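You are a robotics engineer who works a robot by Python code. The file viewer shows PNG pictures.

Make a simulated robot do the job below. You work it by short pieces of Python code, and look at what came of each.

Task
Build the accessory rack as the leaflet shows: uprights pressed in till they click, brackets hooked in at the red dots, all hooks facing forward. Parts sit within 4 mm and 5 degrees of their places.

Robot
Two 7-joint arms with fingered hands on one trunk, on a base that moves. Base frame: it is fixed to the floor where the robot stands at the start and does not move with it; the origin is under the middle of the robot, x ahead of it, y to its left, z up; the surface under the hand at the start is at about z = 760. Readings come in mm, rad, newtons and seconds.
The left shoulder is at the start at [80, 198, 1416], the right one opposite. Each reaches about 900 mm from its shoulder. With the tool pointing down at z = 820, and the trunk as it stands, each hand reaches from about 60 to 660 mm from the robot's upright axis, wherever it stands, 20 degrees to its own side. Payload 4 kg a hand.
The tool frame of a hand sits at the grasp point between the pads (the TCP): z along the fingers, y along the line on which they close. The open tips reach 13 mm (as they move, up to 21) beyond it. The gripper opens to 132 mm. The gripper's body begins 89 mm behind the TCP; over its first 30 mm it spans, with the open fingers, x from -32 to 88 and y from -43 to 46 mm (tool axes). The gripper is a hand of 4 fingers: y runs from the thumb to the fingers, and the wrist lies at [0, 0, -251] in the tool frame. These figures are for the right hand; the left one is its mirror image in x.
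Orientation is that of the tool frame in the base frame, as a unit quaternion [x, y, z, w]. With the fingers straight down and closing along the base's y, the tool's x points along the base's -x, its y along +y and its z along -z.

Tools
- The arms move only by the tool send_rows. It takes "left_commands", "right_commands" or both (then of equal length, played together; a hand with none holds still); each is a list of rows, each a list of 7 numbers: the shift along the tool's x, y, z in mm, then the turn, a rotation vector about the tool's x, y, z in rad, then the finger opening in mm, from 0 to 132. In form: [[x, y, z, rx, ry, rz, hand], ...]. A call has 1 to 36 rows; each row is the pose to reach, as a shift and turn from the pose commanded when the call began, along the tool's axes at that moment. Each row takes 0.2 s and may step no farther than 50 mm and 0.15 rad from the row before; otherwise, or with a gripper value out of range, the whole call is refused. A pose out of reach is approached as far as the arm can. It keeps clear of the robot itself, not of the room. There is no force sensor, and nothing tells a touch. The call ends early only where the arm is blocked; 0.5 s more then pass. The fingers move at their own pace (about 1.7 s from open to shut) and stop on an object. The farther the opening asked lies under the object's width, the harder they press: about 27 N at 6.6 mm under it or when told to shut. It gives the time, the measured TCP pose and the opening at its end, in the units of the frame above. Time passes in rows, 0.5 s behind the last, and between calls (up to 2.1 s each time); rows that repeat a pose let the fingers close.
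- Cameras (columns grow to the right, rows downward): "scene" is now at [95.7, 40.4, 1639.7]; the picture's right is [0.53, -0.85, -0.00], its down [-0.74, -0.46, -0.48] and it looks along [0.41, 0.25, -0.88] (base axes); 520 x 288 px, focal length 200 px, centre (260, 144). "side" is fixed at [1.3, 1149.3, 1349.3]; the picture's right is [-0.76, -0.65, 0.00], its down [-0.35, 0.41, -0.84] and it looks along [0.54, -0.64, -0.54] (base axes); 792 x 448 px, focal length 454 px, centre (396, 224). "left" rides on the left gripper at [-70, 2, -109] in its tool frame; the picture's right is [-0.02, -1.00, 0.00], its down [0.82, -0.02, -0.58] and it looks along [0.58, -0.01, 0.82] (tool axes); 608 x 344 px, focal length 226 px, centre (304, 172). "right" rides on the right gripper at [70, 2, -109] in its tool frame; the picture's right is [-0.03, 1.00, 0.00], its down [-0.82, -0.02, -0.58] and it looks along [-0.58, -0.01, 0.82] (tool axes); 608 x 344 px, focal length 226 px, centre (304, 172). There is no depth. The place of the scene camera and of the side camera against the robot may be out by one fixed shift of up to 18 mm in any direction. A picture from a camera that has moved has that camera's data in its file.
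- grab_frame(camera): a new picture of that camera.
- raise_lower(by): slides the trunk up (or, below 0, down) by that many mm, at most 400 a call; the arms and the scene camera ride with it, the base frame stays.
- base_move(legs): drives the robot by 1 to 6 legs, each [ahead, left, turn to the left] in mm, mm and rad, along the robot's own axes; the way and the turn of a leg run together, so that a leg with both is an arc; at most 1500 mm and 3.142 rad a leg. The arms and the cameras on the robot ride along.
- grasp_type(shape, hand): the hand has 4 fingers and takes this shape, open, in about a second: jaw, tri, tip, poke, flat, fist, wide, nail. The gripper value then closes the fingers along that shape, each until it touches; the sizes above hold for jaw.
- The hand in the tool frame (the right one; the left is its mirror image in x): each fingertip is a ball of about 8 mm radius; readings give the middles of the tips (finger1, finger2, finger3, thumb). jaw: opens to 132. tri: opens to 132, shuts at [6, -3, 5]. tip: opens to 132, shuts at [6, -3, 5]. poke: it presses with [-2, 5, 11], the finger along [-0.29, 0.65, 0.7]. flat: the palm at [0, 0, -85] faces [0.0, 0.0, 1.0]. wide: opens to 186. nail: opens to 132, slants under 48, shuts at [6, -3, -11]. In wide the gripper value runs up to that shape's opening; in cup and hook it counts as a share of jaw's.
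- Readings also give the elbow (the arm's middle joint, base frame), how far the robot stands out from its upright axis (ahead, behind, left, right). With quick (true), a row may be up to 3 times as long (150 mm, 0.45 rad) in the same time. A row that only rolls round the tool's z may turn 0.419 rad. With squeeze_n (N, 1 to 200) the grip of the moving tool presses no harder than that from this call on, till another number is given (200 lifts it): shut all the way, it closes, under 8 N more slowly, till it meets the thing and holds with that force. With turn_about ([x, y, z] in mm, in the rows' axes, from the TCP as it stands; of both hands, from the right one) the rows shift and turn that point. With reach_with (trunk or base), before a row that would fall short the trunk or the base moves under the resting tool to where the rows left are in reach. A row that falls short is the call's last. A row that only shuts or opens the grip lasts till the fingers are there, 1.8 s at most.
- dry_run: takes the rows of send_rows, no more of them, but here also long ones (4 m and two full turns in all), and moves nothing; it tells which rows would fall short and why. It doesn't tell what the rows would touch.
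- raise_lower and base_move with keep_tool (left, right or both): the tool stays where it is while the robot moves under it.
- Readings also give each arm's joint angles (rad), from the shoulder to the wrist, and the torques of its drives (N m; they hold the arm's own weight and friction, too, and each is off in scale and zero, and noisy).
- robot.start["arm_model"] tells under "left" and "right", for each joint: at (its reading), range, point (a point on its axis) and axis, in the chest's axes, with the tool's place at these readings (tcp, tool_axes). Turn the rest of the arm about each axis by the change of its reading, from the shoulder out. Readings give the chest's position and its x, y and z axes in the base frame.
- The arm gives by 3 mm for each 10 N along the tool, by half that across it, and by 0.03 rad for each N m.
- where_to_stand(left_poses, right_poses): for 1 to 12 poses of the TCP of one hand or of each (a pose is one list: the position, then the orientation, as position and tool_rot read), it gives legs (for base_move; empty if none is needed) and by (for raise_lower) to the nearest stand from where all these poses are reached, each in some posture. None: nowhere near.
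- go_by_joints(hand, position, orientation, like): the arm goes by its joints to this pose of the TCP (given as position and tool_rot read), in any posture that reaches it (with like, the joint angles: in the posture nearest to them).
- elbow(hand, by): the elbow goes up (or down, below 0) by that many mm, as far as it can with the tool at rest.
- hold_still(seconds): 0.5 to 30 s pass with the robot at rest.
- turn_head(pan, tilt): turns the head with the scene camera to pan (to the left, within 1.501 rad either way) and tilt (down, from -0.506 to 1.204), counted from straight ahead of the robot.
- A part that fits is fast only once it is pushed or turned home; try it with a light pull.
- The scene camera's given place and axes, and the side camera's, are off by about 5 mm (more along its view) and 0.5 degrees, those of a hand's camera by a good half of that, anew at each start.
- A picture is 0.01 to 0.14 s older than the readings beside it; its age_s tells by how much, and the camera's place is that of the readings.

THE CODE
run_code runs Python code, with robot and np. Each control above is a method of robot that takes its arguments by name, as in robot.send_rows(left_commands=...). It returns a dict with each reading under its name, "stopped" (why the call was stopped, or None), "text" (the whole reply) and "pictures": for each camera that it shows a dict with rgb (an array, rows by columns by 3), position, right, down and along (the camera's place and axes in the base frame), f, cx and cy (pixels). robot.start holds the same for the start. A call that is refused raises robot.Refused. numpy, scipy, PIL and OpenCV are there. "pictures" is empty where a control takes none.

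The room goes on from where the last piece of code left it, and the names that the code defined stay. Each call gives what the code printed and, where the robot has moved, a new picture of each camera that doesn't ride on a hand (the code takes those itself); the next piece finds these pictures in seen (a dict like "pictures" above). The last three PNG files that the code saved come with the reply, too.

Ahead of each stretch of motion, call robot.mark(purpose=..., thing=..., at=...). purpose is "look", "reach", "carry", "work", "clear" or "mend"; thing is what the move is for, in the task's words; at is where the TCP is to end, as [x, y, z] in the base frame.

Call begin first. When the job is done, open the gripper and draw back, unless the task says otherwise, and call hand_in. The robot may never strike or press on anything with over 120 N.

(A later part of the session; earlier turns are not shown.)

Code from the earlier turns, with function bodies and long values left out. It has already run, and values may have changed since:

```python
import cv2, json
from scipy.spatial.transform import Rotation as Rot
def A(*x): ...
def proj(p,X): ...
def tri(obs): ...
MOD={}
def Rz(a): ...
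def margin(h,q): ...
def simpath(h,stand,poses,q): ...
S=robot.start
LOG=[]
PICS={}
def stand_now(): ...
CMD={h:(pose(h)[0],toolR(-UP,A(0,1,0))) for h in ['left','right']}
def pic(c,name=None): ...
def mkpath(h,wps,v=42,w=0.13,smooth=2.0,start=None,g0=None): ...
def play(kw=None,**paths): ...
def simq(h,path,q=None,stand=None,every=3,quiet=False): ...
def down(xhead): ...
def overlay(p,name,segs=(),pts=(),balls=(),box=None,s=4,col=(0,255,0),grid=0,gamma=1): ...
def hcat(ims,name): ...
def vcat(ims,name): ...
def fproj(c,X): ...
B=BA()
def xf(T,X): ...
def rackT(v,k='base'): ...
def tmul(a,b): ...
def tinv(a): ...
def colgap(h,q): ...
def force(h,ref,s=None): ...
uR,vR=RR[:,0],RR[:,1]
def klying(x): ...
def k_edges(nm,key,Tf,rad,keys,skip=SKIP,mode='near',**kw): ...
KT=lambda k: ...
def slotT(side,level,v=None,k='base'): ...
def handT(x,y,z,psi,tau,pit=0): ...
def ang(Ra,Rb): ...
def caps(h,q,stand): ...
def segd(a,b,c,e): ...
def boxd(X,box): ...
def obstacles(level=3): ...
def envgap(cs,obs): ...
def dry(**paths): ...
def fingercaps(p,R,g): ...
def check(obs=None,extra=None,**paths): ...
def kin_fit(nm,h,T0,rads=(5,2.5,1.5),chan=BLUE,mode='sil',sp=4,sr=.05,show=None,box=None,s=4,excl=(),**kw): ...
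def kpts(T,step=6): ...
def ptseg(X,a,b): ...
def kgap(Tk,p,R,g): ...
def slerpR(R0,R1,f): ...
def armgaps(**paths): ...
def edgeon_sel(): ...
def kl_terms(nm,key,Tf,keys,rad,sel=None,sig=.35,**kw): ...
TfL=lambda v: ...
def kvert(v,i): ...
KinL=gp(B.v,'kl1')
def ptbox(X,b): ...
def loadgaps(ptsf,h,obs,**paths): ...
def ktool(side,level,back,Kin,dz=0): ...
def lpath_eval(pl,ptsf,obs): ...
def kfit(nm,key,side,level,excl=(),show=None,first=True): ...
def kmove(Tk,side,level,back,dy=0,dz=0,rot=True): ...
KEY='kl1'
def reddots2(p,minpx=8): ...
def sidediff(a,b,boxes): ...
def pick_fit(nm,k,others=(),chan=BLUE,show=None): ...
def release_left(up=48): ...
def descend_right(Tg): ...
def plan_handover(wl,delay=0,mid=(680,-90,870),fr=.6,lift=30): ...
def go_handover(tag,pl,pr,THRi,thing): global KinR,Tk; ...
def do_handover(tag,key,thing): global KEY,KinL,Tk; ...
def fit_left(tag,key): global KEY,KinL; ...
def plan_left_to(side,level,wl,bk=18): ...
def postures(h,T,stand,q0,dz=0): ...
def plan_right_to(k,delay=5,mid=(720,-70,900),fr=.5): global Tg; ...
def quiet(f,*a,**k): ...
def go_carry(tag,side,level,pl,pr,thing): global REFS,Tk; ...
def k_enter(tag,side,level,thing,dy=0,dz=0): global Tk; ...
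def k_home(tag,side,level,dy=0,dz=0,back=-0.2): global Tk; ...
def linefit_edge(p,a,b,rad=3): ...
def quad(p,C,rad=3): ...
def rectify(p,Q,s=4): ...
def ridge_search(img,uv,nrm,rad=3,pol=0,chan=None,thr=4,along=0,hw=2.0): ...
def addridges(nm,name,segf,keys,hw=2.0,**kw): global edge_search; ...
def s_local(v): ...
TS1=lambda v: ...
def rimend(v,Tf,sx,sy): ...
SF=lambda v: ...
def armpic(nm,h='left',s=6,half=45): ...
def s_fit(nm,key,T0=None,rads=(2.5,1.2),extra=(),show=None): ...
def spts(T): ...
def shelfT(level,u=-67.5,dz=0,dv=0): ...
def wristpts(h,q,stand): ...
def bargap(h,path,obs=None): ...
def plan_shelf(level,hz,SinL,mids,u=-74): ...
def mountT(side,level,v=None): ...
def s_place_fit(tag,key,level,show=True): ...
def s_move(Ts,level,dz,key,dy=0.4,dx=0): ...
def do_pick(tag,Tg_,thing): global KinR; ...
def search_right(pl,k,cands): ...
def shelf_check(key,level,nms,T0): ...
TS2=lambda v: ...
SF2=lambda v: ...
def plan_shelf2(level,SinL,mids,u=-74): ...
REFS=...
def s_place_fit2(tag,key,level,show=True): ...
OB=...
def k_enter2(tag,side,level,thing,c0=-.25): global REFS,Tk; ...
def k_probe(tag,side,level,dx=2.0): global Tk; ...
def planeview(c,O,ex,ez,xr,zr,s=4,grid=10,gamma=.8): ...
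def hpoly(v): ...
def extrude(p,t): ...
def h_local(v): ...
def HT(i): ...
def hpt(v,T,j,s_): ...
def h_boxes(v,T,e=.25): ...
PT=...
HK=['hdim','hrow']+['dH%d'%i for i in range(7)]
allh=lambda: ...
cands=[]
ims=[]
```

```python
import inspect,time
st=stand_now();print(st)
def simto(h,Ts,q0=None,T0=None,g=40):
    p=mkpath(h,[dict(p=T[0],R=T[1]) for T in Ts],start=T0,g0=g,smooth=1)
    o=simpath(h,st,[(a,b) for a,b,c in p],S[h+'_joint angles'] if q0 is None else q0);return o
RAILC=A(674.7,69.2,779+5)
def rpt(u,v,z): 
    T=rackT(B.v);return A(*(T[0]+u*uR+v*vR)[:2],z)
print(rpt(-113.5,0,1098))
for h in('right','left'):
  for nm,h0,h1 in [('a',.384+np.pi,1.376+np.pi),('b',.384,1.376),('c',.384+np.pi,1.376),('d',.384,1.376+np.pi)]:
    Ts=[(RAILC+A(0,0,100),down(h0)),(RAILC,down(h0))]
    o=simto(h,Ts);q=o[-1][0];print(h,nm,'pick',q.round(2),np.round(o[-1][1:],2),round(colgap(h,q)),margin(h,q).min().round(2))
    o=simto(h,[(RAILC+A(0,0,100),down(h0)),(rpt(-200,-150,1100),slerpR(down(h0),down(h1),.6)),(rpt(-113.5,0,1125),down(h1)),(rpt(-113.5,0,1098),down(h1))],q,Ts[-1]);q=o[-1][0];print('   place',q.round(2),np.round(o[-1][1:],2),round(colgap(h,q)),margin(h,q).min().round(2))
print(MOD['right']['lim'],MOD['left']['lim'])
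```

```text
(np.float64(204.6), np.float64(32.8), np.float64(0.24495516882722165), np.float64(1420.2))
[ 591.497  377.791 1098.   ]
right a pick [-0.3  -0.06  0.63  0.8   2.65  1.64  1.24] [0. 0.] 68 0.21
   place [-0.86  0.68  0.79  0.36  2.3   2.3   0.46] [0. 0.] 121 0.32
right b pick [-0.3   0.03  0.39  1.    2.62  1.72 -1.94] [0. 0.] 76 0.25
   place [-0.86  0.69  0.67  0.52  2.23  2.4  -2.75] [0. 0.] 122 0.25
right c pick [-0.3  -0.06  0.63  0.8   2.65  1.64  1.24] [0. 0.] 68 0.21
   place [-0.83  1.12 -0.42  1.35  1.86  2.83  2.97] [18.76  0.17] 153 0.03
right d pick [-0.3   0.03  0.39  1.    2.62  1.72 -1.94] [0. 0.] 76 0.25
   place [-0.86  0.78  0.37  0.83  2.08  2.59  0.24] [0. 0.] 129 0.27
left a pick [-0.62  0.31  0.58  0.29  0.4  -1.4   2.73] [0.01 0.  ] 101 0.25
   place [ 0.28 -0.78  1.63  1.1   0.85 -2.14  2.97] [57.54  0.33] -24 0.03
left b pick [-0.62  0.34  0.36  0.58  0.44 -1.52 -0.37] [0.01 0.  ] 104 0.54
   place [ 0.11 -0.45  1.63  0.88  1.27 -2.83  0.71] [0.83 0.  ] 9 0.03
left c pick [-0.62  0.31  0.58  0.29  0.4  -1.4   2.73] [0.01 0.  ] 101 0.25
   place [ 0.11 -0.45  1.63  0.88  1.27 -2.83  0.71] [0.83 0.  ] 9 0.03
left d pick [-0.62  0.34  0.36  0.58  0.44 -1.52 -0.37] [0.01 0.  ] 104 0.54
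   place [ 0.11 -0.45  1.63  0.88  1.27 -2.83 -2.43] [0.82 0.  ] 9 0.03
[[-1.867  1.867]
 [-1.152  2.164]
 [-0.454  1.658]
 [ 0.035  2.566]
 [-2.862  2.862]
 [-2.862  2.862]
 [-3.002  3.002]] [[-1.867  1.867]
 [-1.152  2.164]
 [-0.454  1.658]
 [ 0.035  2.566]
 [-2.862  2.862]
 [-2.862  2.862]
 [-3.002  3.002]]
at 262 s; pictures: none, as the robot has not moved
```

```python
print(ktool(-1,2,20,KinL))
ptsK=lambda T:kpts(tmul(T,KinL))
for wl in ([(550,130,1055,.25),(535,220,1075,.7)],[(570,110,1060,.35),(560,200,1085,.8)],[(580,110,1065,.5)],[(590,90,1060,.4),(590,180,1085,.9)]):
    pl=plan_left_to(-1,2,wl);cg,e=lpath_eval(pl,ptsK,OB);print(wl,len(pl));print(' col',min(cg),'env',e);print(' bar',bargap('left',pl))
```

```text
(array([ 562.41 ,  231.642, 1091.92 ]), array([[ 0.945, -0.205,  0.255],
       [-0.196, -0.979, -0.062],
       [ 0.262,  0.009, -0.965]]))
[(550, 130, 1055, 0.25), (535, 220, 1075, 0.7)] 20
 col 51 env [108, 134, 135, 122, 98, 70, 46, 33, 26, 29, 33, 36, 40, 39, 35, 30, 26, 19, 10, 6]
 bar [226, 223, 219, 207, 184, 157, 138, 123, 116, 113, 112, 112, 115, 120, 124, 127, 130, 127, 120, 117]
[(570, 110, 1060, 0.35), (560, 200, 1085, 0.8)] 18
 col 51 env [109, 134, 134, 123, 98, 72, 46, 28, 19, 11, 7, 5, 6, 9, 16, 17, 10, 6]
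 bar [226, 223, 219, 207, 181, 154, 133, 122, 114, 109, 106, 106, 108, 114, 122, 125, 120, 117]
[(580, 110, 1065, 0.5)] 18
 col 51 env [108, 133, 135, 127, 111, 92, 74, 57, 42, 30, 21, 12, 5, 8, 16, 16, 10, 6]
 bar [226, 223, 220, 210, 192, 168, 147, 130, 118, 111, 106, 106, 107, 113, 122, 125, 120, 117]
[(590, 90, 1060, 0.4), (590, 180, 1085, 0.9)] 18
 col 51 env [109, 134, 135, 124, 104, 83, 62, 46, 36, 30, 25, 22, 19, 13, 0, 12, 10, 6]
 bar [226, 223, 219, 207, 184, 160, 139, 123, 112, 102, 94, 89, 86, 90, 106, 121, 120, 117]
at 262 s; pictures: none, as the robot has not moved
```

```python
pl=plan_left_to(-1,2,[(550,130,1055,.25),(535,220,1075,.7)])
Rrail=down(.384+np.pi);Thov=(RAILC+A(0,0,50),Rrail);RR0=CMD['right'][1]
for dl,mid,fr in [(6,(720,-90,890),.35),(6,(700,-40,890),.4),(7,(690,0,880),.5),(8,(670,40,880),.5),(9,(660,47,880),.5),(5,(680,-60,890),.4)]:
    pr=mkpath('right',[dict(n=dl),dict(p=A(*mid),R=slerpR(RR0,Rrail,fr),g=56),dict(p=Thov[0]+A(0,0,12),R=Rrail,g=40),dict(p=Thov[0],R=Rrail,v=20)],w=.145)
    ag=[x[0] for x in armgaps(left=pl,right=pr)];Q=[x[0] for x in simq('right',pr,quiet=True)]
    print(dl,mid,fr,len(pr),ag,round(min(colgap('right',q) for q in Q)),round(min(margin('right',q)[4:].min() for q in Q),2),Q[-1].round(2))
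pic('scene','r0_scene');pic('side','r0_side')
from PIL import Image
Image.fromarray(PICS['r0_scene']['rgb']).resize((1560,864),Image.BICUBIC).save('a.png')
Image.fromarray(PICS['r0_side']['rgb']).resize((1584,896),Image.BICUBIC).save('b.png')
```

```text
6 (720, -90, 890) 0.35 21 [14, 17, 35, 49, 44, 39, 46, 73, 72, 65, 70, 72, 72, 76, 80, 82, 92, 101, 105, 108, 109] 60 0.27 [-0.3  -0.2   0.91  0.76  2.59  1.77  1.18]
6 (700, -40, 890) 0.4 21 [14, 17, 35, 49, 44, 39, 46, 70, 63, 49, 40, 37, 39, 47, 56, 64, 79, 93, 103, 108, 109] 60 0.28 [-0.3  -0.18  0.86  0.81  2.58  1.79  1.17]
7 (690, 0, 880) 0.5 22 [14, 17, 35, 49, 44, 39, 45, 64, 76, 67, 54, 35, 25, 32, 44, 47, 59, 72, 84, 99, 108, 110] 60 0.29 [-0.3  -0.17  0.83  0.83  2.58  1.81  1.17]
8 (670, 40, 880) 0.5 23 [14, 17, 35, 49, 44, 39, 45, 63, 83, 83, 73, 60, 38, 20, 13, 17, 25, 36, 50, 72, 96, 108, 110] 61 0.29 [-0.3  -0.17  0.81  0.86  2.57  1.82  1.16]
9 (660, 47, 880) 0.5 24 [14, 17, 35, 49, 44, 39, 45, 63, 83, 95, 93, 84, 68, 48, 29, 18, 19, 23, 28, 44, 69, 95, 108, 110] 61 0.29 [-0.3  -0.16  0.8   0.87  2.57  1.82  1.16]
5 (680, -60, 890) 0.4 20 [14, 17, 35, 49, 44, 40, 51, 60, 55, 50, 45, 37, 39, 53, 63, 75, 94, 108, 110, 109] 60 0.28 [-0.3  -0.18  0.86  0.81  2.58  1.79  1.17]
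at 262 s; pictures: a.png, b.png
```

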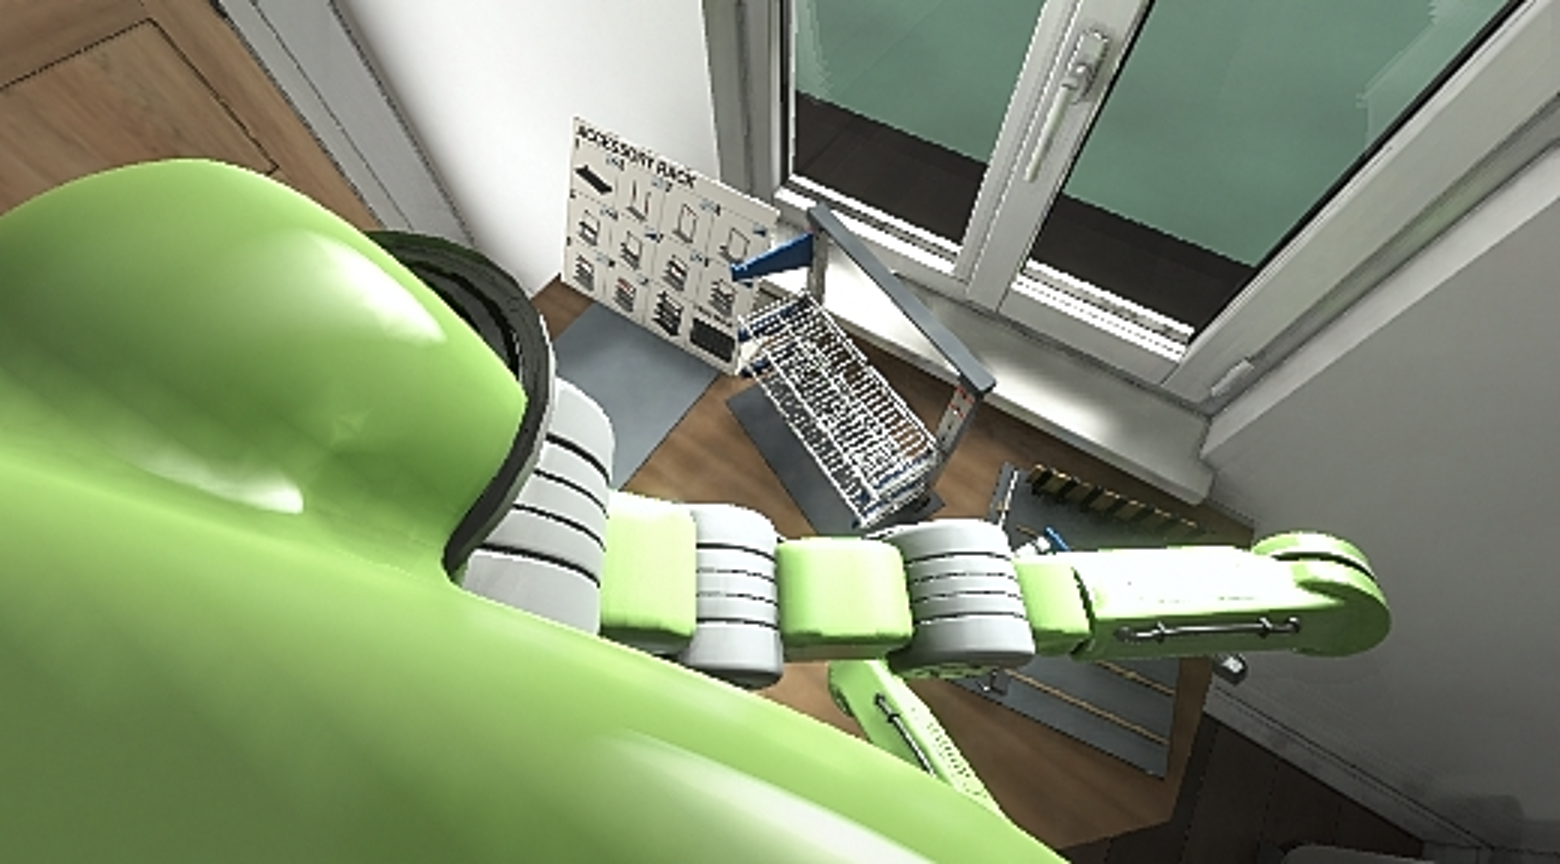

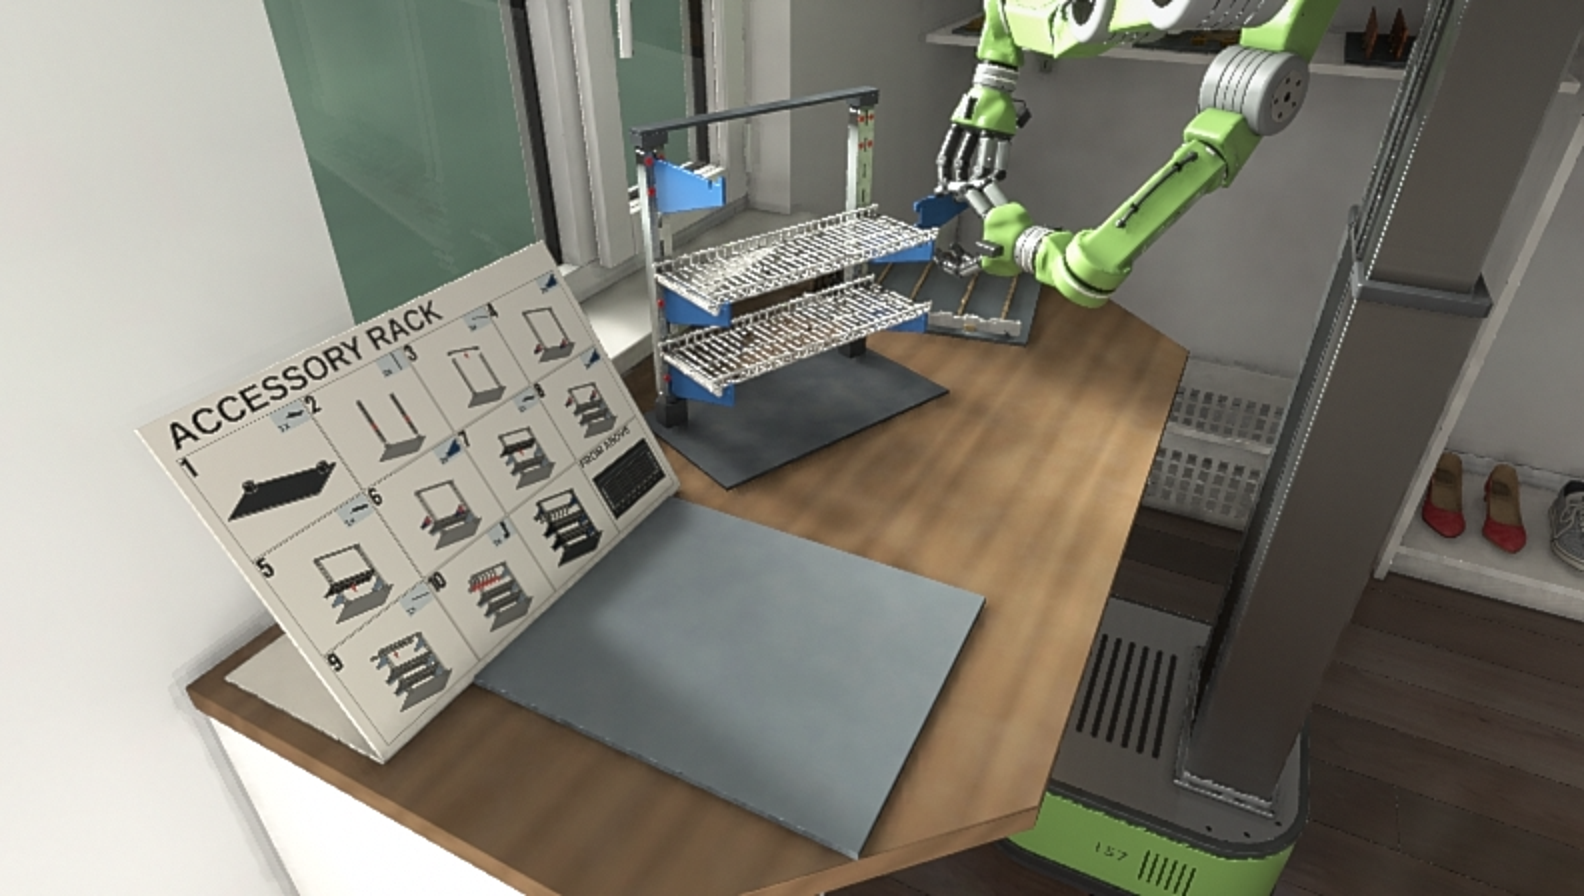

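```python
pr=mkpath('right',[dict(n=6),dict(p=A(700,-40,890),R=slerpR(RR0,Rrail,.4),g=56),dict(p=Thov[0]+A(0,0,12),R=Rrail,g=40),dict(p=Thov[0],R=Rrail,v=20)],w=.145)
go_carry('k6',-1,2,pl,pr,'right top bracket')
```

```text
{'arms': (14, 0), 'left': {'col': 51, 'env': 112, 'fing': (72, 12), 'm': 0.3, 'q6': 2.05, 'q': [-0.23, -0.8, 1.36, 1.65, 1.1, -2.56, -0.73]}, 'right': {'col': 60, 'env': 67, 'fing': (56, 20), 'm': 0.28, 'q6': 1.47, 'q': [-0.3, -0.18, 0.86, 0.81, 2.58, 1.79, 1.17]}}
dry 21 rows: every row is in reach
load-env [108, 134, 135, 122, 98, 70, 46, 33, 26, 29, 33, 36, 40, 39, 35, 30, 26, 19, 10, 6, 6]
load-arm [25, 24, 22, 24, 27, 31, 45, 72, 59, 39, 34, 51, 71, 88, 96, 96, 92, 88, 89, 92, 92]
left at [ 562.5  231.2 1091.2] off [ 0.1 -0.4 -0.7] rot off [-0.002  0.    -0.001] w 1.7 q [-0.24 -0.79  1.35  1.66  1.11 -2.56 -0.71]
right at [674.2  69.5 833.2] off [-0.5  0.3 -0.8] rot off [ 0.004 -0.001  0.   ] w 40.1 q [-0.29 -0.19  0.86  0.82  2.59  1.79  1.17]
t 267.6 stand [ 204.7     33.6      0.245 1420.4  ]
{'UP-1@k6f_left': (21, 1.16), 'UP+1@k6f_left': (106, 0.63), 'dots-1@k6f_left': (8, 0.94), 'dots1@k6f_left': (4, 1.21), 'kl6@k6f_left': (107, 0.85)}
d_k6f_left [-0.3836  0.0463 -0.0543 -0.002  -0.0005 -0.0004] +- [0.4838 0.299  0.3447 0.0013 0.0016 0.0017]
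kl6 [ 0.0686 -0.3989 -0.761   0.0102 -0.0056 -0.007 ] +- [0.0645 0.075  0.0635 0.003  0.0009 0.0011]
bracket in slot frame [-20.26  -0.04   0.37] [-0.005 -0.001  0.002] upper tab end [-9.25 -0.07  0.38] lower [-9.23 -0.22  0.38]
at 268 s; pictures: scene, side, a.png, b.png
```

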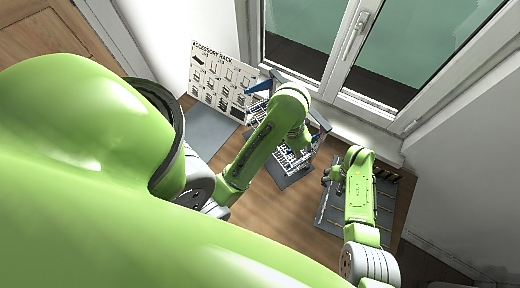

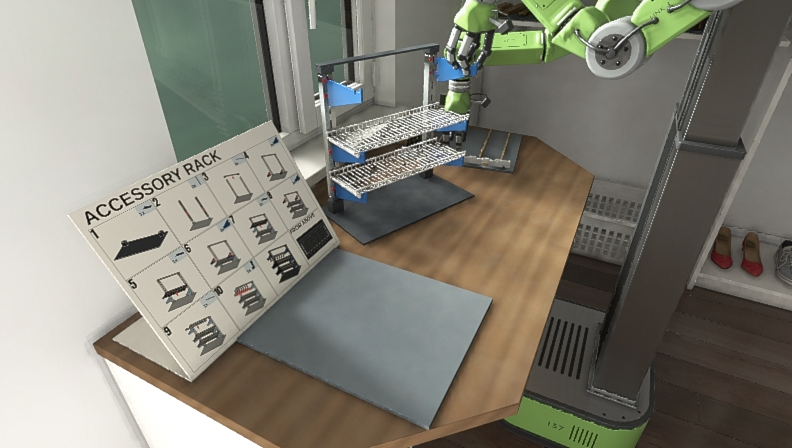

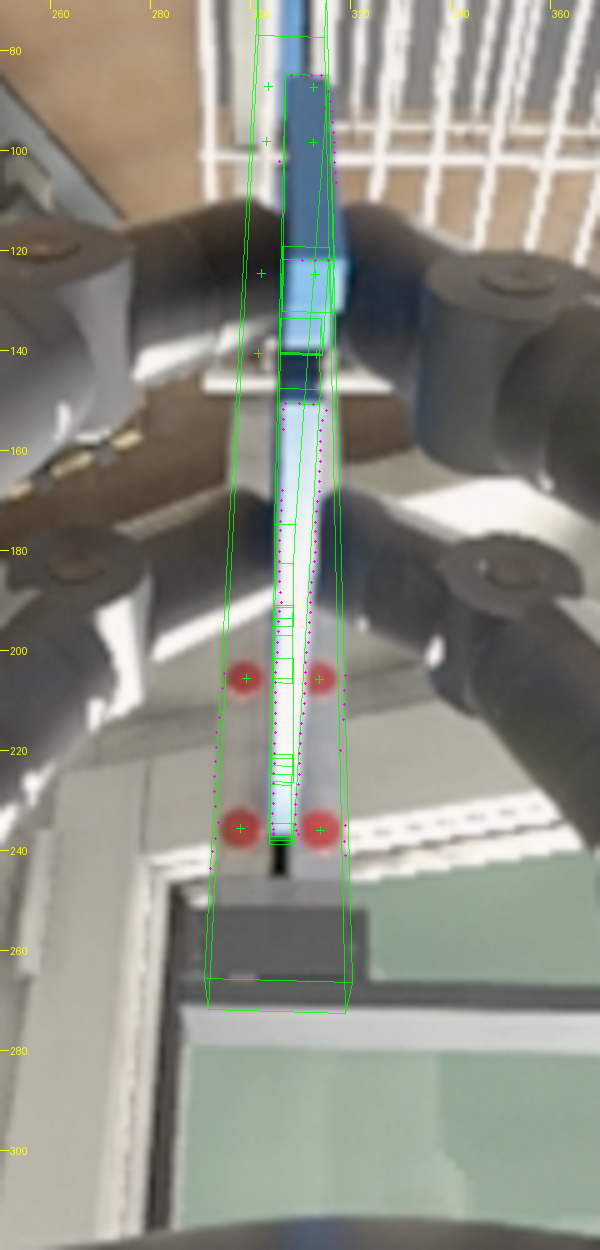

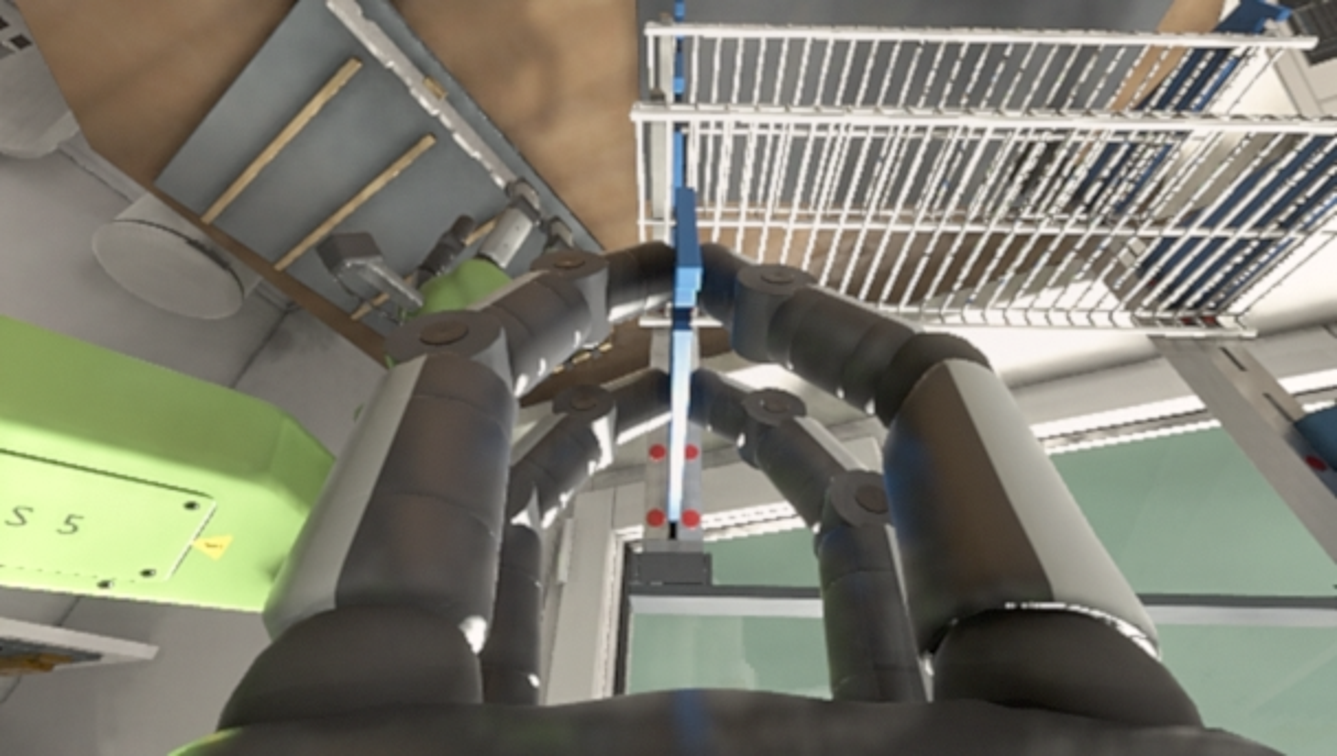

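```python
F,e=k_enter2('k6',-1,2,'right top bracket')
print(F@uR,F@vR)
```

```text
before [-1.67 -0.97 -1.11]
F [ 0.1  0.3 -0.1]
after [1.44 0.43 0.65]
0.040043550261008844 0.31368218642838813
at 269 s; pictures: scene, side, b.png
```

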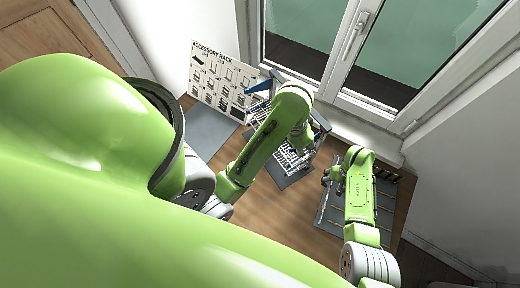

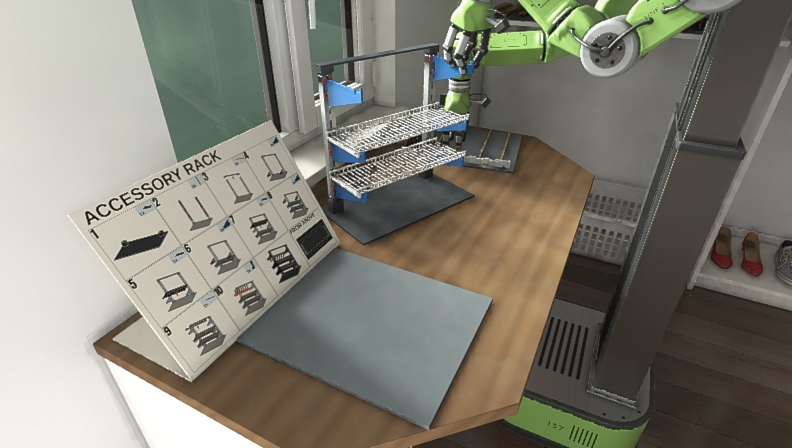

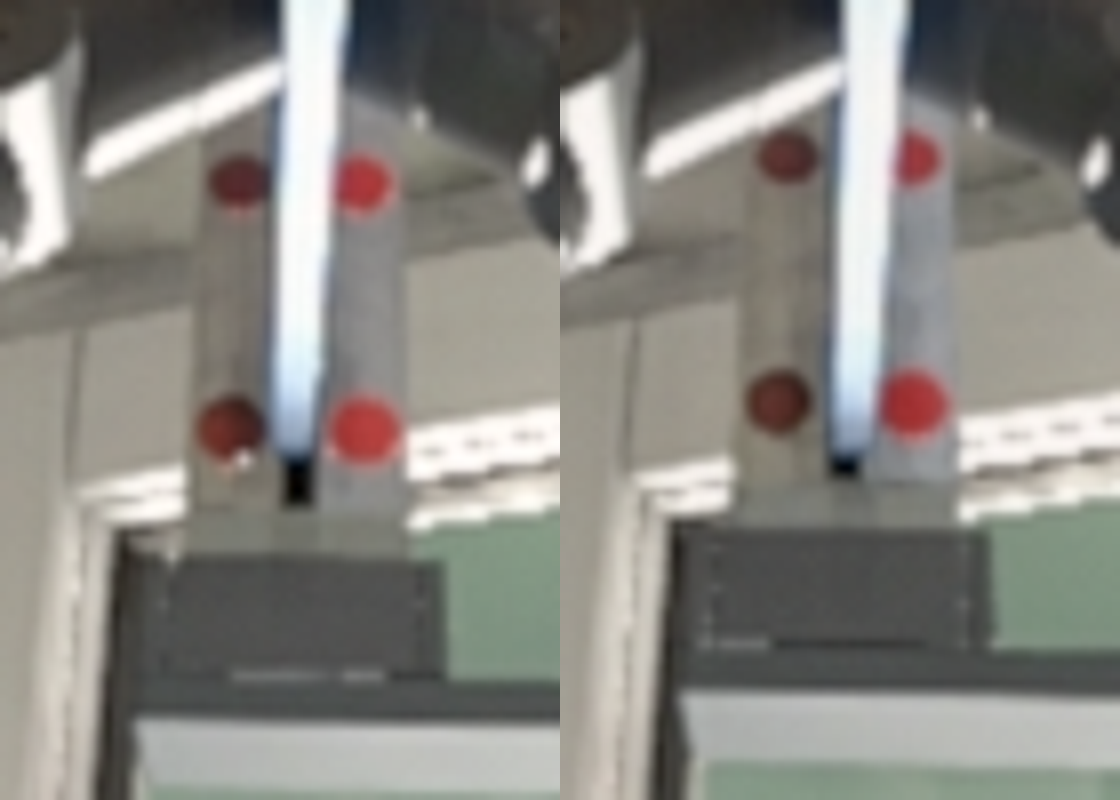

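```python
pC,RC=CMD['left']
r=play(left=[(pC-0.7*vR-A(0,0,.6)+0.3*uR,RC,0),(pC-0.7*vR-A(0,0,.6)+2.0*uR,RC,0)]);F=force('left',REFS)
pic('left','k6p_left');Tk=quiet(kfit,'k6p_left',KEY,-1,2);E=tmul(tinv(slotT(-1,2)),Tk);e=E[1]@A(11,0,-26)+E[0]+A(0,0,26);print('probe F',F,F@uR,F@vR,e.round(2))
hcat([overlay(B.cam('k6'+x+'_left'),None,s=8,gamma=.8,box=(270,180,340,280)) for x in('g','p')],'b.png')
```

```text
probe F [-2.8  0.2  1. ] -2.7857626138583576 -0.3457262778977779 [ 1.8  -0.43  0.6 ]
at 270 s; pictures: scene, side, b.png
```

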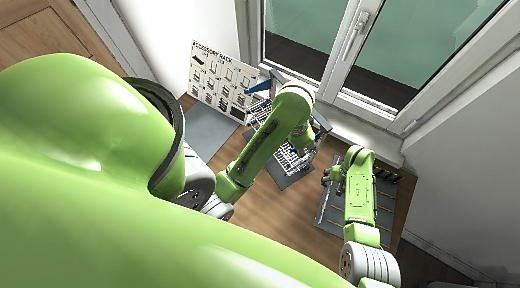

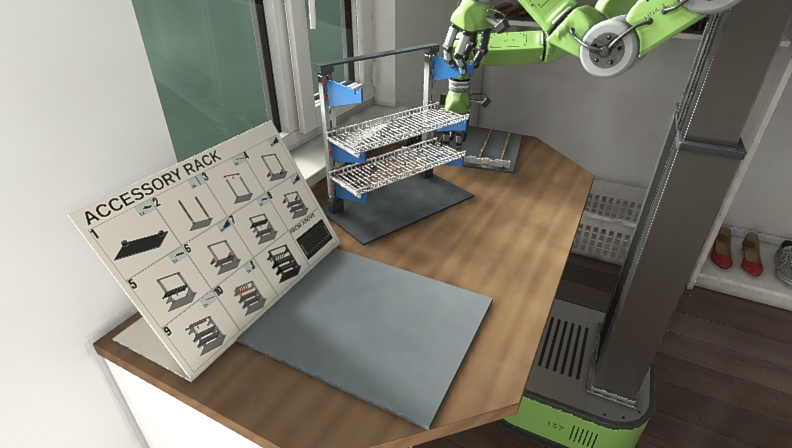

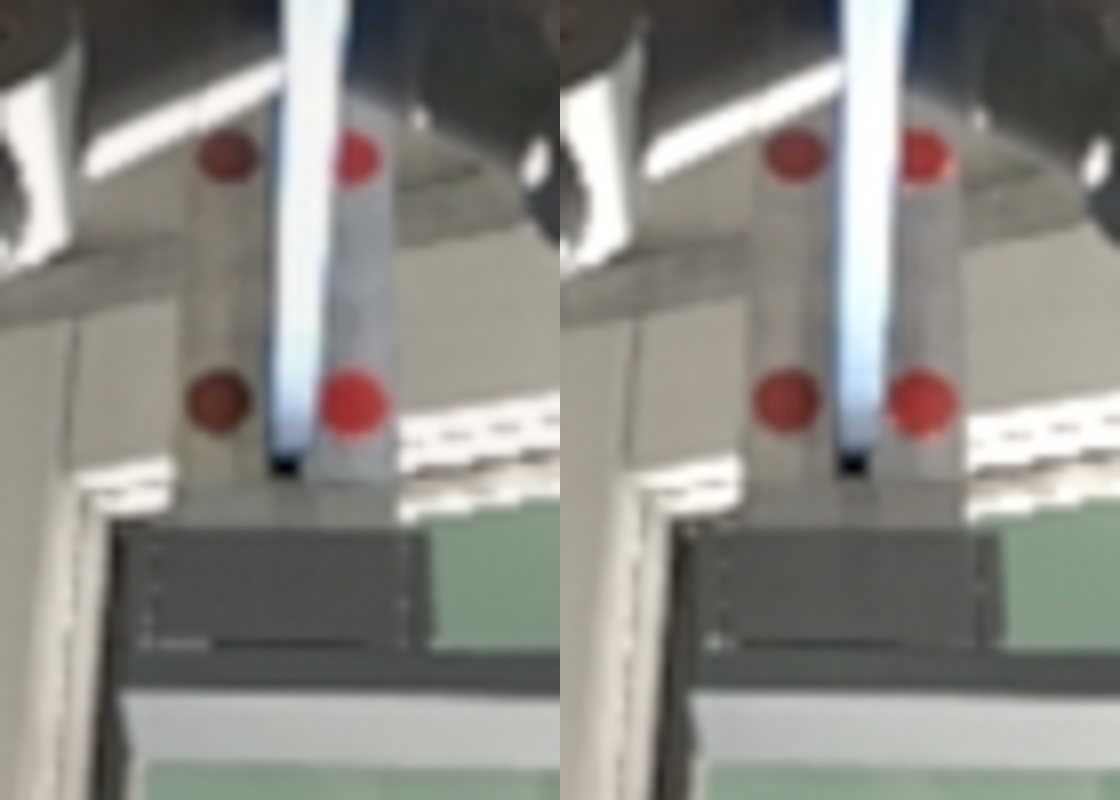

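```python
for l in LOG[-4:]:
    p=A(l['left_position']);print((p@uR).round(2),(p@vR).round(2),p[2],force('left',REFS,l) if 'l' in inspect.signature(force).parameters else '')
print((CMD['left'][0]@uR).round(2),(CMD['left'][0]@vR).round(2),CMD['left'][0][2])
Tk=kfit('k6p_left',KEY,-1,2)
```

```text
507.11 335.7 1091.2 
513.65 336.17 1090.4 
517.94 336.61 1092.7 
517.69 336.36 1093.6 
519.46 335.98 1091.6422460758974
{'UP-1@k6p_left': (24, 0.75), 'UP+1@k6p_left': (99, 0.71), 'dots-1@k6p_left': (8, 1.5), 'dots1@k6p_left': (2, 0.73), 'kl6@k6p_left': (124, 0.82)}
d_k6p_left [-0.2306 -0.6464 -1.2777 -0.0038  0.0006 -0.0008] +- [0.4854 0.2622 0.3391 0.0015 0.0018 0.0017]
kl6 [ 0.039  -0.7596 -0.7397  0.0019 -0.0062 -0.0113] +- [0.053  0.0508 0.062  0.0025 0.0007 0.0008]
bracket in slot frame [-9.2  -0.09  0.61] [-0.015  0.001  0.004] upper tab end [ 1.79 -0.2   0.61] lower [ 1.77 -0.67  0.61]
at 270 s; pictures: none, as the robot has not moved
```

```python
print([k for k in PICS if k.startswith('k') and k.endswith('_left')])
names=[k for k in ['k3p_left','k4p_left','k5g_left','k5p_left','k6g0_left','k6g_left','k6p_left'] if k in PICS]
hcat([overlay(B.cam(x),None,s=6,gamma=.8,box=(285,185,325,270)) for x in names],'b.png');print(names)
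print(B.v['kdim'],B.v['dot'])
```

```text
['k_left', 'k1a_left', 'k1c_left', 'k1d_left', 'k1e_left', 'k1f_left', 'k1g_left', 'k1h_left', 'k1i_left', 'k1j_left', 'k2b_left', 'k2c_left', 'k2e_left', 'k2f_left', 'k2g_left', 'k2h_left', 'k2i_left', 'k2j_left', 'k3c_left', 'k3e_left', 'k3f_left', 'k3g_left', 'k3h_left', 'k3i_left', 'k3j_left', 'k4b_left', 'k4c_left', 'k4e_left', 'k4f_left', 'k4g_left', 'k4g2_left', 'k4g3_left', 'k4g4_left', 'k4h_left', 'k4i_left', 'k4j_left', 'k5c_left', 'k5e_left', 'k5f_left', 'k5g0_left', 'k5g_left', 'k5p_left', 'k5h_left', 'k5i_left', 'k5j_left', 'k6b_left', 'k6c_left', 'k6e_left', 'k6f_left', 'k6g0_left', 'k6g_left', 'k6p_left']
['k5g_left', 'k5p_left', 'k6g0_left', 'k6g_left', 'k6p_left']
[124.849  56.855  17.994  12.109   5.013   8.124 104.686   4.402   6.      2.992  14.776  11.181   8.836   2.8     3.85 ] [31.981  7.382]
at 270 s; pictures: b.png
```

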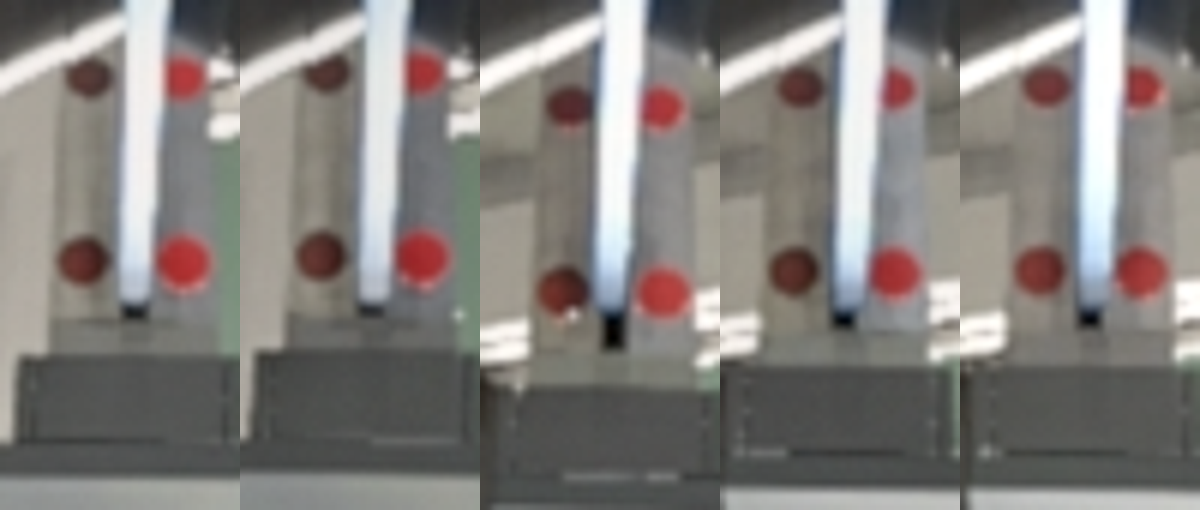

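```python
from scipy.ndimage import map_coordinates
def latmeas(nm):
    im=PICS[nm]['rgb'].astype(float);sub=im[215:262,285:330];red=np.clip((sub[...,0]-sub[...,1])/(sub[...,0]+sub[...,1]+1)-.1,0,.25)
    from scipy.ndimage import label,center_of_mass
    lb,n=label(red>.1);cs=[(center_of_mass(red*(cv2.dilate((lb==i).astype(np.uint8),np.ones((3,3)))>0)),(lb==i).sum()) for i in range(1,n+1)]
    cs=sorted([c for c in cs if c[1]>20],key=lambda c:-c[0][0])[:2]
    if len(cs)<2: return None
    xs=sorted(c[0][1]+285 for c in cs);y=np.mean([c[0][0] for c in cs])+215;xc=np.mean(xs);sc=14.76/(xs[1]-xs[0])
    X=np.arange(xc-6,xc+6,.05);out=[]
    for dy in(0,2,4):
        pr_=map_coordinates(im[...,2],[np.full_like(X,y+dy),X],order=3);m=pr_.argmax();top=pr_[m]
        l0=pr_[:m].min();r0=pr_[m:].min();li=np.where(pr_[:m]<(top+l0)/2)[0];ri=np.where(pr_[m:]<(top+r0)/2)[0]
        if len(li) and len(ri): out.append((round((X[li[-1]]-xc)*sc,2),round((X[m+ri[0]]-xc)*sc,2)))
    return round(xc,2),round(y,1),round(sc,3),out
for nm in [k for k in PICS if k.endswith('_left') and k[0]=='k' and len(k)>7 and k[2] in 'gph']:
    print(nm,latmeas(nm))
```

```text
k1g_left (np.float64(305.5), np.float64(230.1), np.float64(0.871), [(np.float64(-2.31), np.float64(3.01)), (np.float64(-2.35), np.float64(3.01)), (np.float64(-1.79), np.float64(2.74))])
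k1h_left (np.float64(306.05), np.float64(226.3), np.float64(0.847), [(np.float64(-2.54), np.float64(2.67)), (np.float64(-3.05), np.float64(3.22)), (np.float64(-2.92), np.float64(3.64))])
k2g_left (np.float64(306.52), np.float64(230.5), np.float64(0.875), [(np.float64(-3.19), np.float64(2.49)), (np.float64(-3.5), np.float64(2.58)), (np.float64(-3.15), np.float64(1.75))])
k2h_left (np.float64(306.13), np.float64(225.5), np.float64(0.843), [(np.float64(-2.66), np.float64(2.82)), (np.float64(-3.08), np.float64(3.03)), (np.float64(-2.36), np.float64(2.57))])
k3g_left (np.float64(304.55), np.float64(230.1), np.float64(0.877), [(np.float64(-2.41), np.float64(3.03)), (np.float64(-2.54), np.float64(2.85)), (np.float64(-2.02), np.float64(2.33))])
k3h_left (np.float64(303.59), np.float64(227.1), np.float64(0.851), [(np.float64(-1.7), np.float64(3.28)), (np.float64(-1.7), np.float64(3.07)), (np.float64(-1.36), np.float64(2.77))])
k4g_left (np.float64(304.54), np.float64(233.7), np.float64(0.871), [(np.float64(-1.35), np.float64(3.83)), (np.float64(-1.26), np.float64(3.75)), (np.float64(-1.05), np.float64(3.09))])
k4g2_left (np.float64(305.03), np.float64(232.9), np.float64(0.874), [(np.float64(-1.79), np.float64(3.5)), (np.float64(-1.75), np.float64(3.5)), (np.float64(-1.31), np.float64(3.19))])
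k4g3_left (np.float64(306.58), np.float64(232.4), np.float64(0.868), [(np.float64(-3.21), np.float64(2.04)), (np.float64(-3.3), np.float64(1.87)), (np.float64(-2.95), np.float64(1.04))])
k4g4_left (np.float64(305.69), np.float64(231.7), np.float64(0.872), [(np.float64(-2.62), np.float64(3.01)), (np.float64(-3.01), np.float64(3.14)), (np.float64(-2.18), np.float64(2.66))])
k4h_left (np.float64(305.41), np.float64(227.6), np.float64(0.847), [(np.float64(-2.37), np.float64(3.18)), (np.float64(-2.12), np.float64(3.13)), (np.float64(-1.69), np.float64(2.88))])
k5g0_left (np.float64(306.31), np.float64(231.1), np.float64(0.878), [(np.float64(-2.11), np.float64(3.12)), (np.float64(-2.06), np.float64(2.98)), (np.float64(-1.27), np.float64(4.74))])
k5g_left (np.float64(306.74), np.float64(228.3), np.float64(0.886), [(np.float64(-2.48), np.float64(2.88)), (np.float64(-2.66), np.float64(2.92)), (np.float64(-2.13), np.float64(2.48))])
k5p_left (np.float64(306.5), np.float64(227.5), np.float64(0.881), [(np.float64(-2.2), np.float64(3.08)), (np.float64(-2.25), np.float64(3.0)), (np.float64(-1.76), np.float64(2.69))])
k5h_left (np.float64(306.4), np.float64(224.6), np.float64(0.849), [(np.float64(-1.99), np.float64(3.05)), (np.float64(-1.95), np.float64(3.05)), (np.float64(-1.57), np.float64(2.93))])
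Traceback (most recent call last):
  File "code185", line 16, in <module>
    print(nm,latmeas(nm))
             ~~~~~~~^^^^
  File "code185", line 12, in latmeas
    l0=pr_[:m].min();r0=pr_[m:].min();li=np.where(pr_[:m]<(top+l0)/2)[0];ri=np.where(pr_[m:]<(top+r0)/2)[0]
ValueError: zero-size array to reduction operation minimum which has no identity
at 270 s; pictures: none, as the robot has not moved
```

```python
for nm in ['k4g2_left','k4g3_left','k4g4_left','k5g_left','k5p_left','k6g0_left','k6g_left','k6p_left']:
    im=PICS[nm]['rgb'].astype(float);sub=im[215:262,285:330];red=np.clip((sub[...,0]-sub[...,1])/(sub[...,0]+sub[...,1]+1)-.1,0,.25)
    from scipy.ndimage import label,center_of_mass
    lb,n=label(red>.1);cs=[(center_of_mass(red*(cv2.dilate((lb==i).astype(np.uint8),np.ones((3,3)))>0)),(lb==i).sum()) for i in range(1,n+1)]
    cs=sorted([c for c in cs if c[1]>20],key=lambda c:-c[0][0])[:2]
    xs=sorted(c[0][1]+285 for c in cs);y=np.mean([c[0][0] for c in cs])+215;xc=np.mean(xs);sc=14.76/(xs[1]-xs[0])
    X=np.arange(xc-5,xc+5,.05);o=[]
    for dy in(-10,-7,0,2,4):
        pr_=map_coordinates(im[...,1],[np.full_like(X,y+dy),X],order=3);w=np.clip(pr_-(pr_.max()*.7),0,None);o.append(round(float(((w@X)/w.sum()-xc)*sc),2))
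    s=[]
    for dy in(7,8,9):
        pr_=map_coordinates(im[...,1],[np.full_like(X,y+dy),X],order=3);w=np.clip(pr_.min()+35-pr_,0,None);s.append((round(float(((w@X)/w.sum()-xc)*sc),2),int(pr_.min())))
    print(nm,round(xc,2),round(y,1),round(sc,3),o,s)
```

```text
k4g2_left 305.03 232.9 0.874 [1.56, 1.41, 1.05, 0.89, 0.99] [(-0.37, 3), (-0.34, -2), (-0.21, 43)]
k4g3_left 306.58 232.4 0.868 [0.05, -0.33, -0.56, -0.66, -0.9] [(1.35, 61), (0.09, 31), (0.09, 36)]
k4g4_left 305.69 231.7 0.872 [1.02, 0.68, 0.39, 0.29, 0.43] [(-0.39, 92), (0.02, 45), (0.07, 44)]
k5g_left 306.74 228.3 0.886 [0.88, 0.54, 0.35, 0.29, 0.23] [(0.36, 68), (0.1, 18), (0.18, 28)]
k5p_left 306.5 227.5 0.881 [1.16, 0.85, 0.65, 0.51, 0.46] [(-0.33, 78), (-0.41, 48), (-0.17, 27)]
k6g0_left 306.56 233.3 0.87 [0.25, 0.14, -0.18, 0.25, 0.56] [(0.16, -1), (0.15, 0), (0.13, 24)]
k6g_left 305.28 230.0 0.879 [1.51, 1.41, 1.06, 1.0, 1.12] [(-0.27, 24), (-0.16, 1), (-0.13, 32)]
k6p_left 306.32 229.9 0.876 [1.0, 0.96, 0.71, 0.76, 1.12] [(-0.24, 17), (-0.18, 0), (-0.22, 36)]
at 270 s; pictures: none, as the robot has not moved
```

```python
def latm(nm):
    im=PICS[nm]['rgb'].astype(float);sub=im[212:262,285:330];red=np.clip((sub[...,0]-sub[...,1])/(sub[...,0]+sub[...,1]+1)-.1,0,.25)
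    lb,n=label(red>.1);cs=[(center_of_mass(red*(cv2.dilate((lb==i).astype(np.uint8),np.ones((3,3)))>0)),(lb==i).sum()) for i in range(1,n+1)]
    cs=sorted([c for c in cs if c[1]>20],key=lambda c:-c[0][0])[:2]
    xs=sorted(c[0][1]+285 for c in cs);y=np.mean([c[0][0] for c in cs])+212;xc=np.mean(xs);sc=14.76/(xs[1]-xs[0])
    X=np.arange(xc-5,xc+5,.05);o=[]
    for dy in(-10,-7,0,2):
        pr_=map_coordinates(im[...,1],[np.full_like(X,y+dy),X],order=3);w=np.clip(pr_-(pr_.max()*.7),0,None);o.append(round(float(((w@X)/w.sum()-xc)*sc),2))
    return round(xc,2),round(y,1),round(sc,3),o
pC,RC=CMD['left']
r=play(left=[(pC-0.35*vR-.5*uR,RC,0),(pC-0.7*vR-.3*uR,RC,0)]);F=force('left',REFS)
pic('left','k6q_left');Tk=quiet(kfit,'k6q_left',KEY,-1,2);E=tmul(tinv(slotT(-1,2)),Tk);e=E[1]@A(11,0,-26)+E[0]+A(0,0,26);print('F',F,F@uR,F@vR,e.round(2),latm('k6q_left'))
p=A(S['left_position']);print(p@uR,p@vR,p[2])
hcat([overlay(B.cam('k6'+x+'_left'),None,s=8,gamma=.8,box=(270,180,340,280)) for x in('p','q')],'b.png')
```

```text
F [0.1 0.9 0.3] -0.07608737112620814 0.9023362521560921 [ 1.49 -0.79  1.19] (np.float64(306.79), np.float64(229.5), np.float64(0.87), [0.96, 0.94, 0.74, 0.77])
517.035770622836 335.0080325849666 1092.0
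at 271 s; pictures: scene, side, b.png
```

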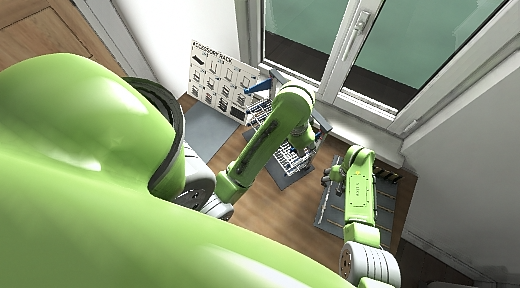

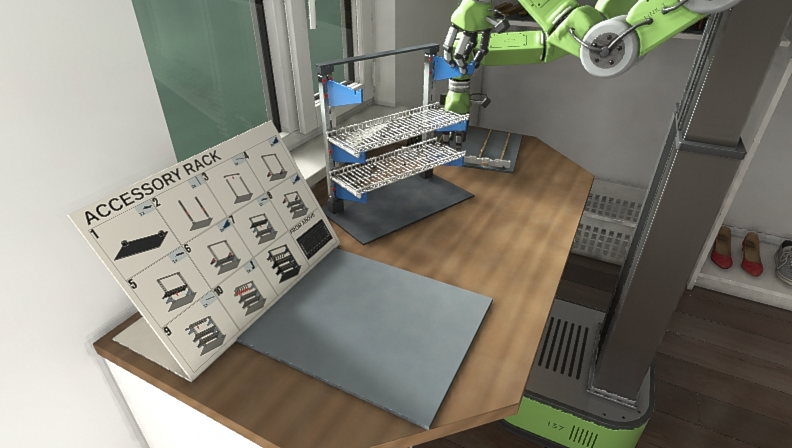

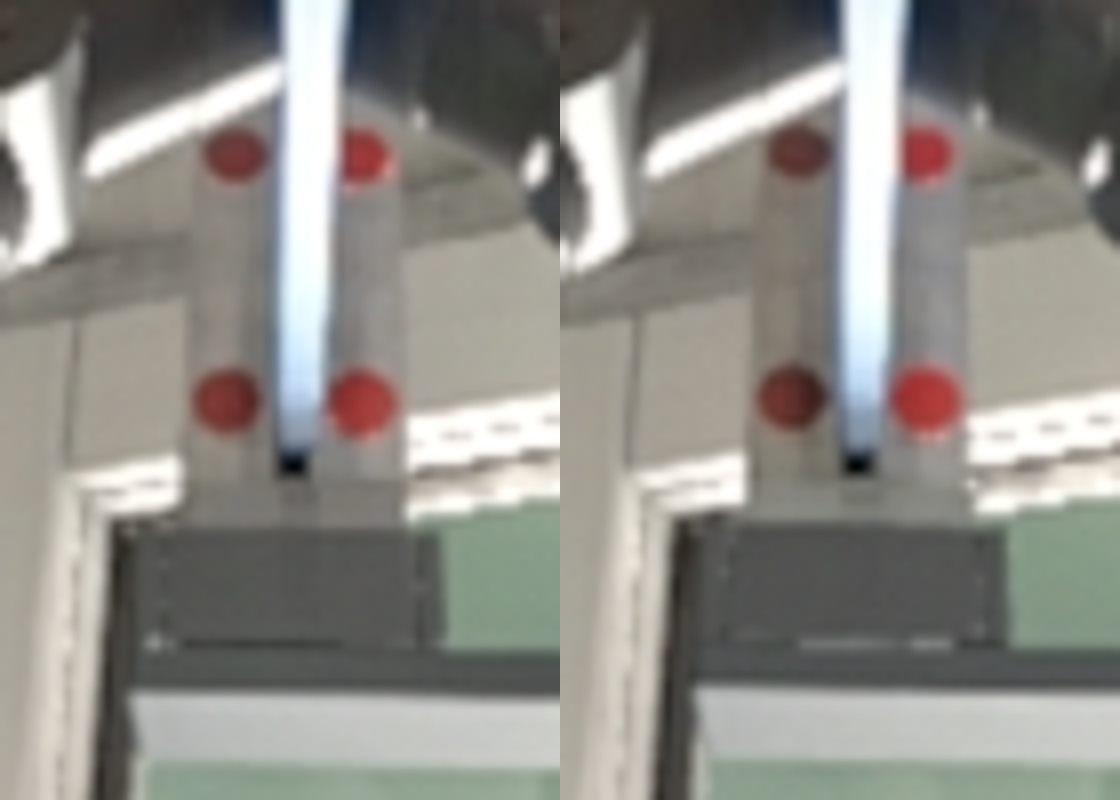

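```python
Tk=kfit('k6q_left',KEY,-1,2,show='a.png')
names=['k4g4_left','k5p_left','k6f_left','k6g0_left','k6p_left','k6q_left']
hcat([overlay(B.cam(x),None,s=6,gamma=.8,box=(290,70,335,250)) for x in names],'b.png')
for l in LOG[-5:]:
    R=Rot.from_quat(l['left_tool_rot']).as_matrix();print(A(l['left_position'])@uR,A(l['left_position'])@vR,l['left_position'][2],(rackT(B.v)[1].T@Rot.from_matrix(R@CMD['left'][1].T).as_rotvec()).round(4),force('left',REFS,l))
```

```text
{'UP-1@k6q_left': (23, 0.79), 'UP+1@k6q_left': (79, 0.73), 'dots-1@k6q_left': (8, 1.46), 'kl6@k6q_left': (124, 0.99)}
d_k6q_left [-0.2642 -0.194   0.3474 -0.0009 -0.0032 -0.0002] +- [0.5062 0.2709 0.3412 0.0021 0.0021 0.0018]
kl6 [ 0.0333 -0.9011 -0.7431 -0.0003 -0.0064 -0.0137] +- [0.05   0.0472 0.0614 0.0023 0.0007 0.0008]
bracket in slot frame [-9.62 -0.47  1.15] [-0.015 -0.004  0.005] upper tab end [ 1.42 -0.57  1.19] lower [ 1.53 -1.03  1.2 ]
507.1140715785148 335.70077212759116 1091.2 [-0.002  0.    -0.001] [ 3.1  0.7 -1.1]
513.6459985190812 336.1739850216491 1090.4 [-0.002  0.    -0.001] [0. 0. 0.]
517.942106604388 336.61382058110564 1092.7 [-0.002  0.    -0.001] [ 0.1  0.3 -0.1]
517.6864898786532 336.3595370985028 1093.6 [-0.002  0.    -0.001] [-2.8  0.2  1. ]
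517.035770622836 335.0080325849666 1092.0 [-0.002 -0.002 -0.001] [0.1 0.9 0.3]
at 271 s; pictures: a.png, b.png
```

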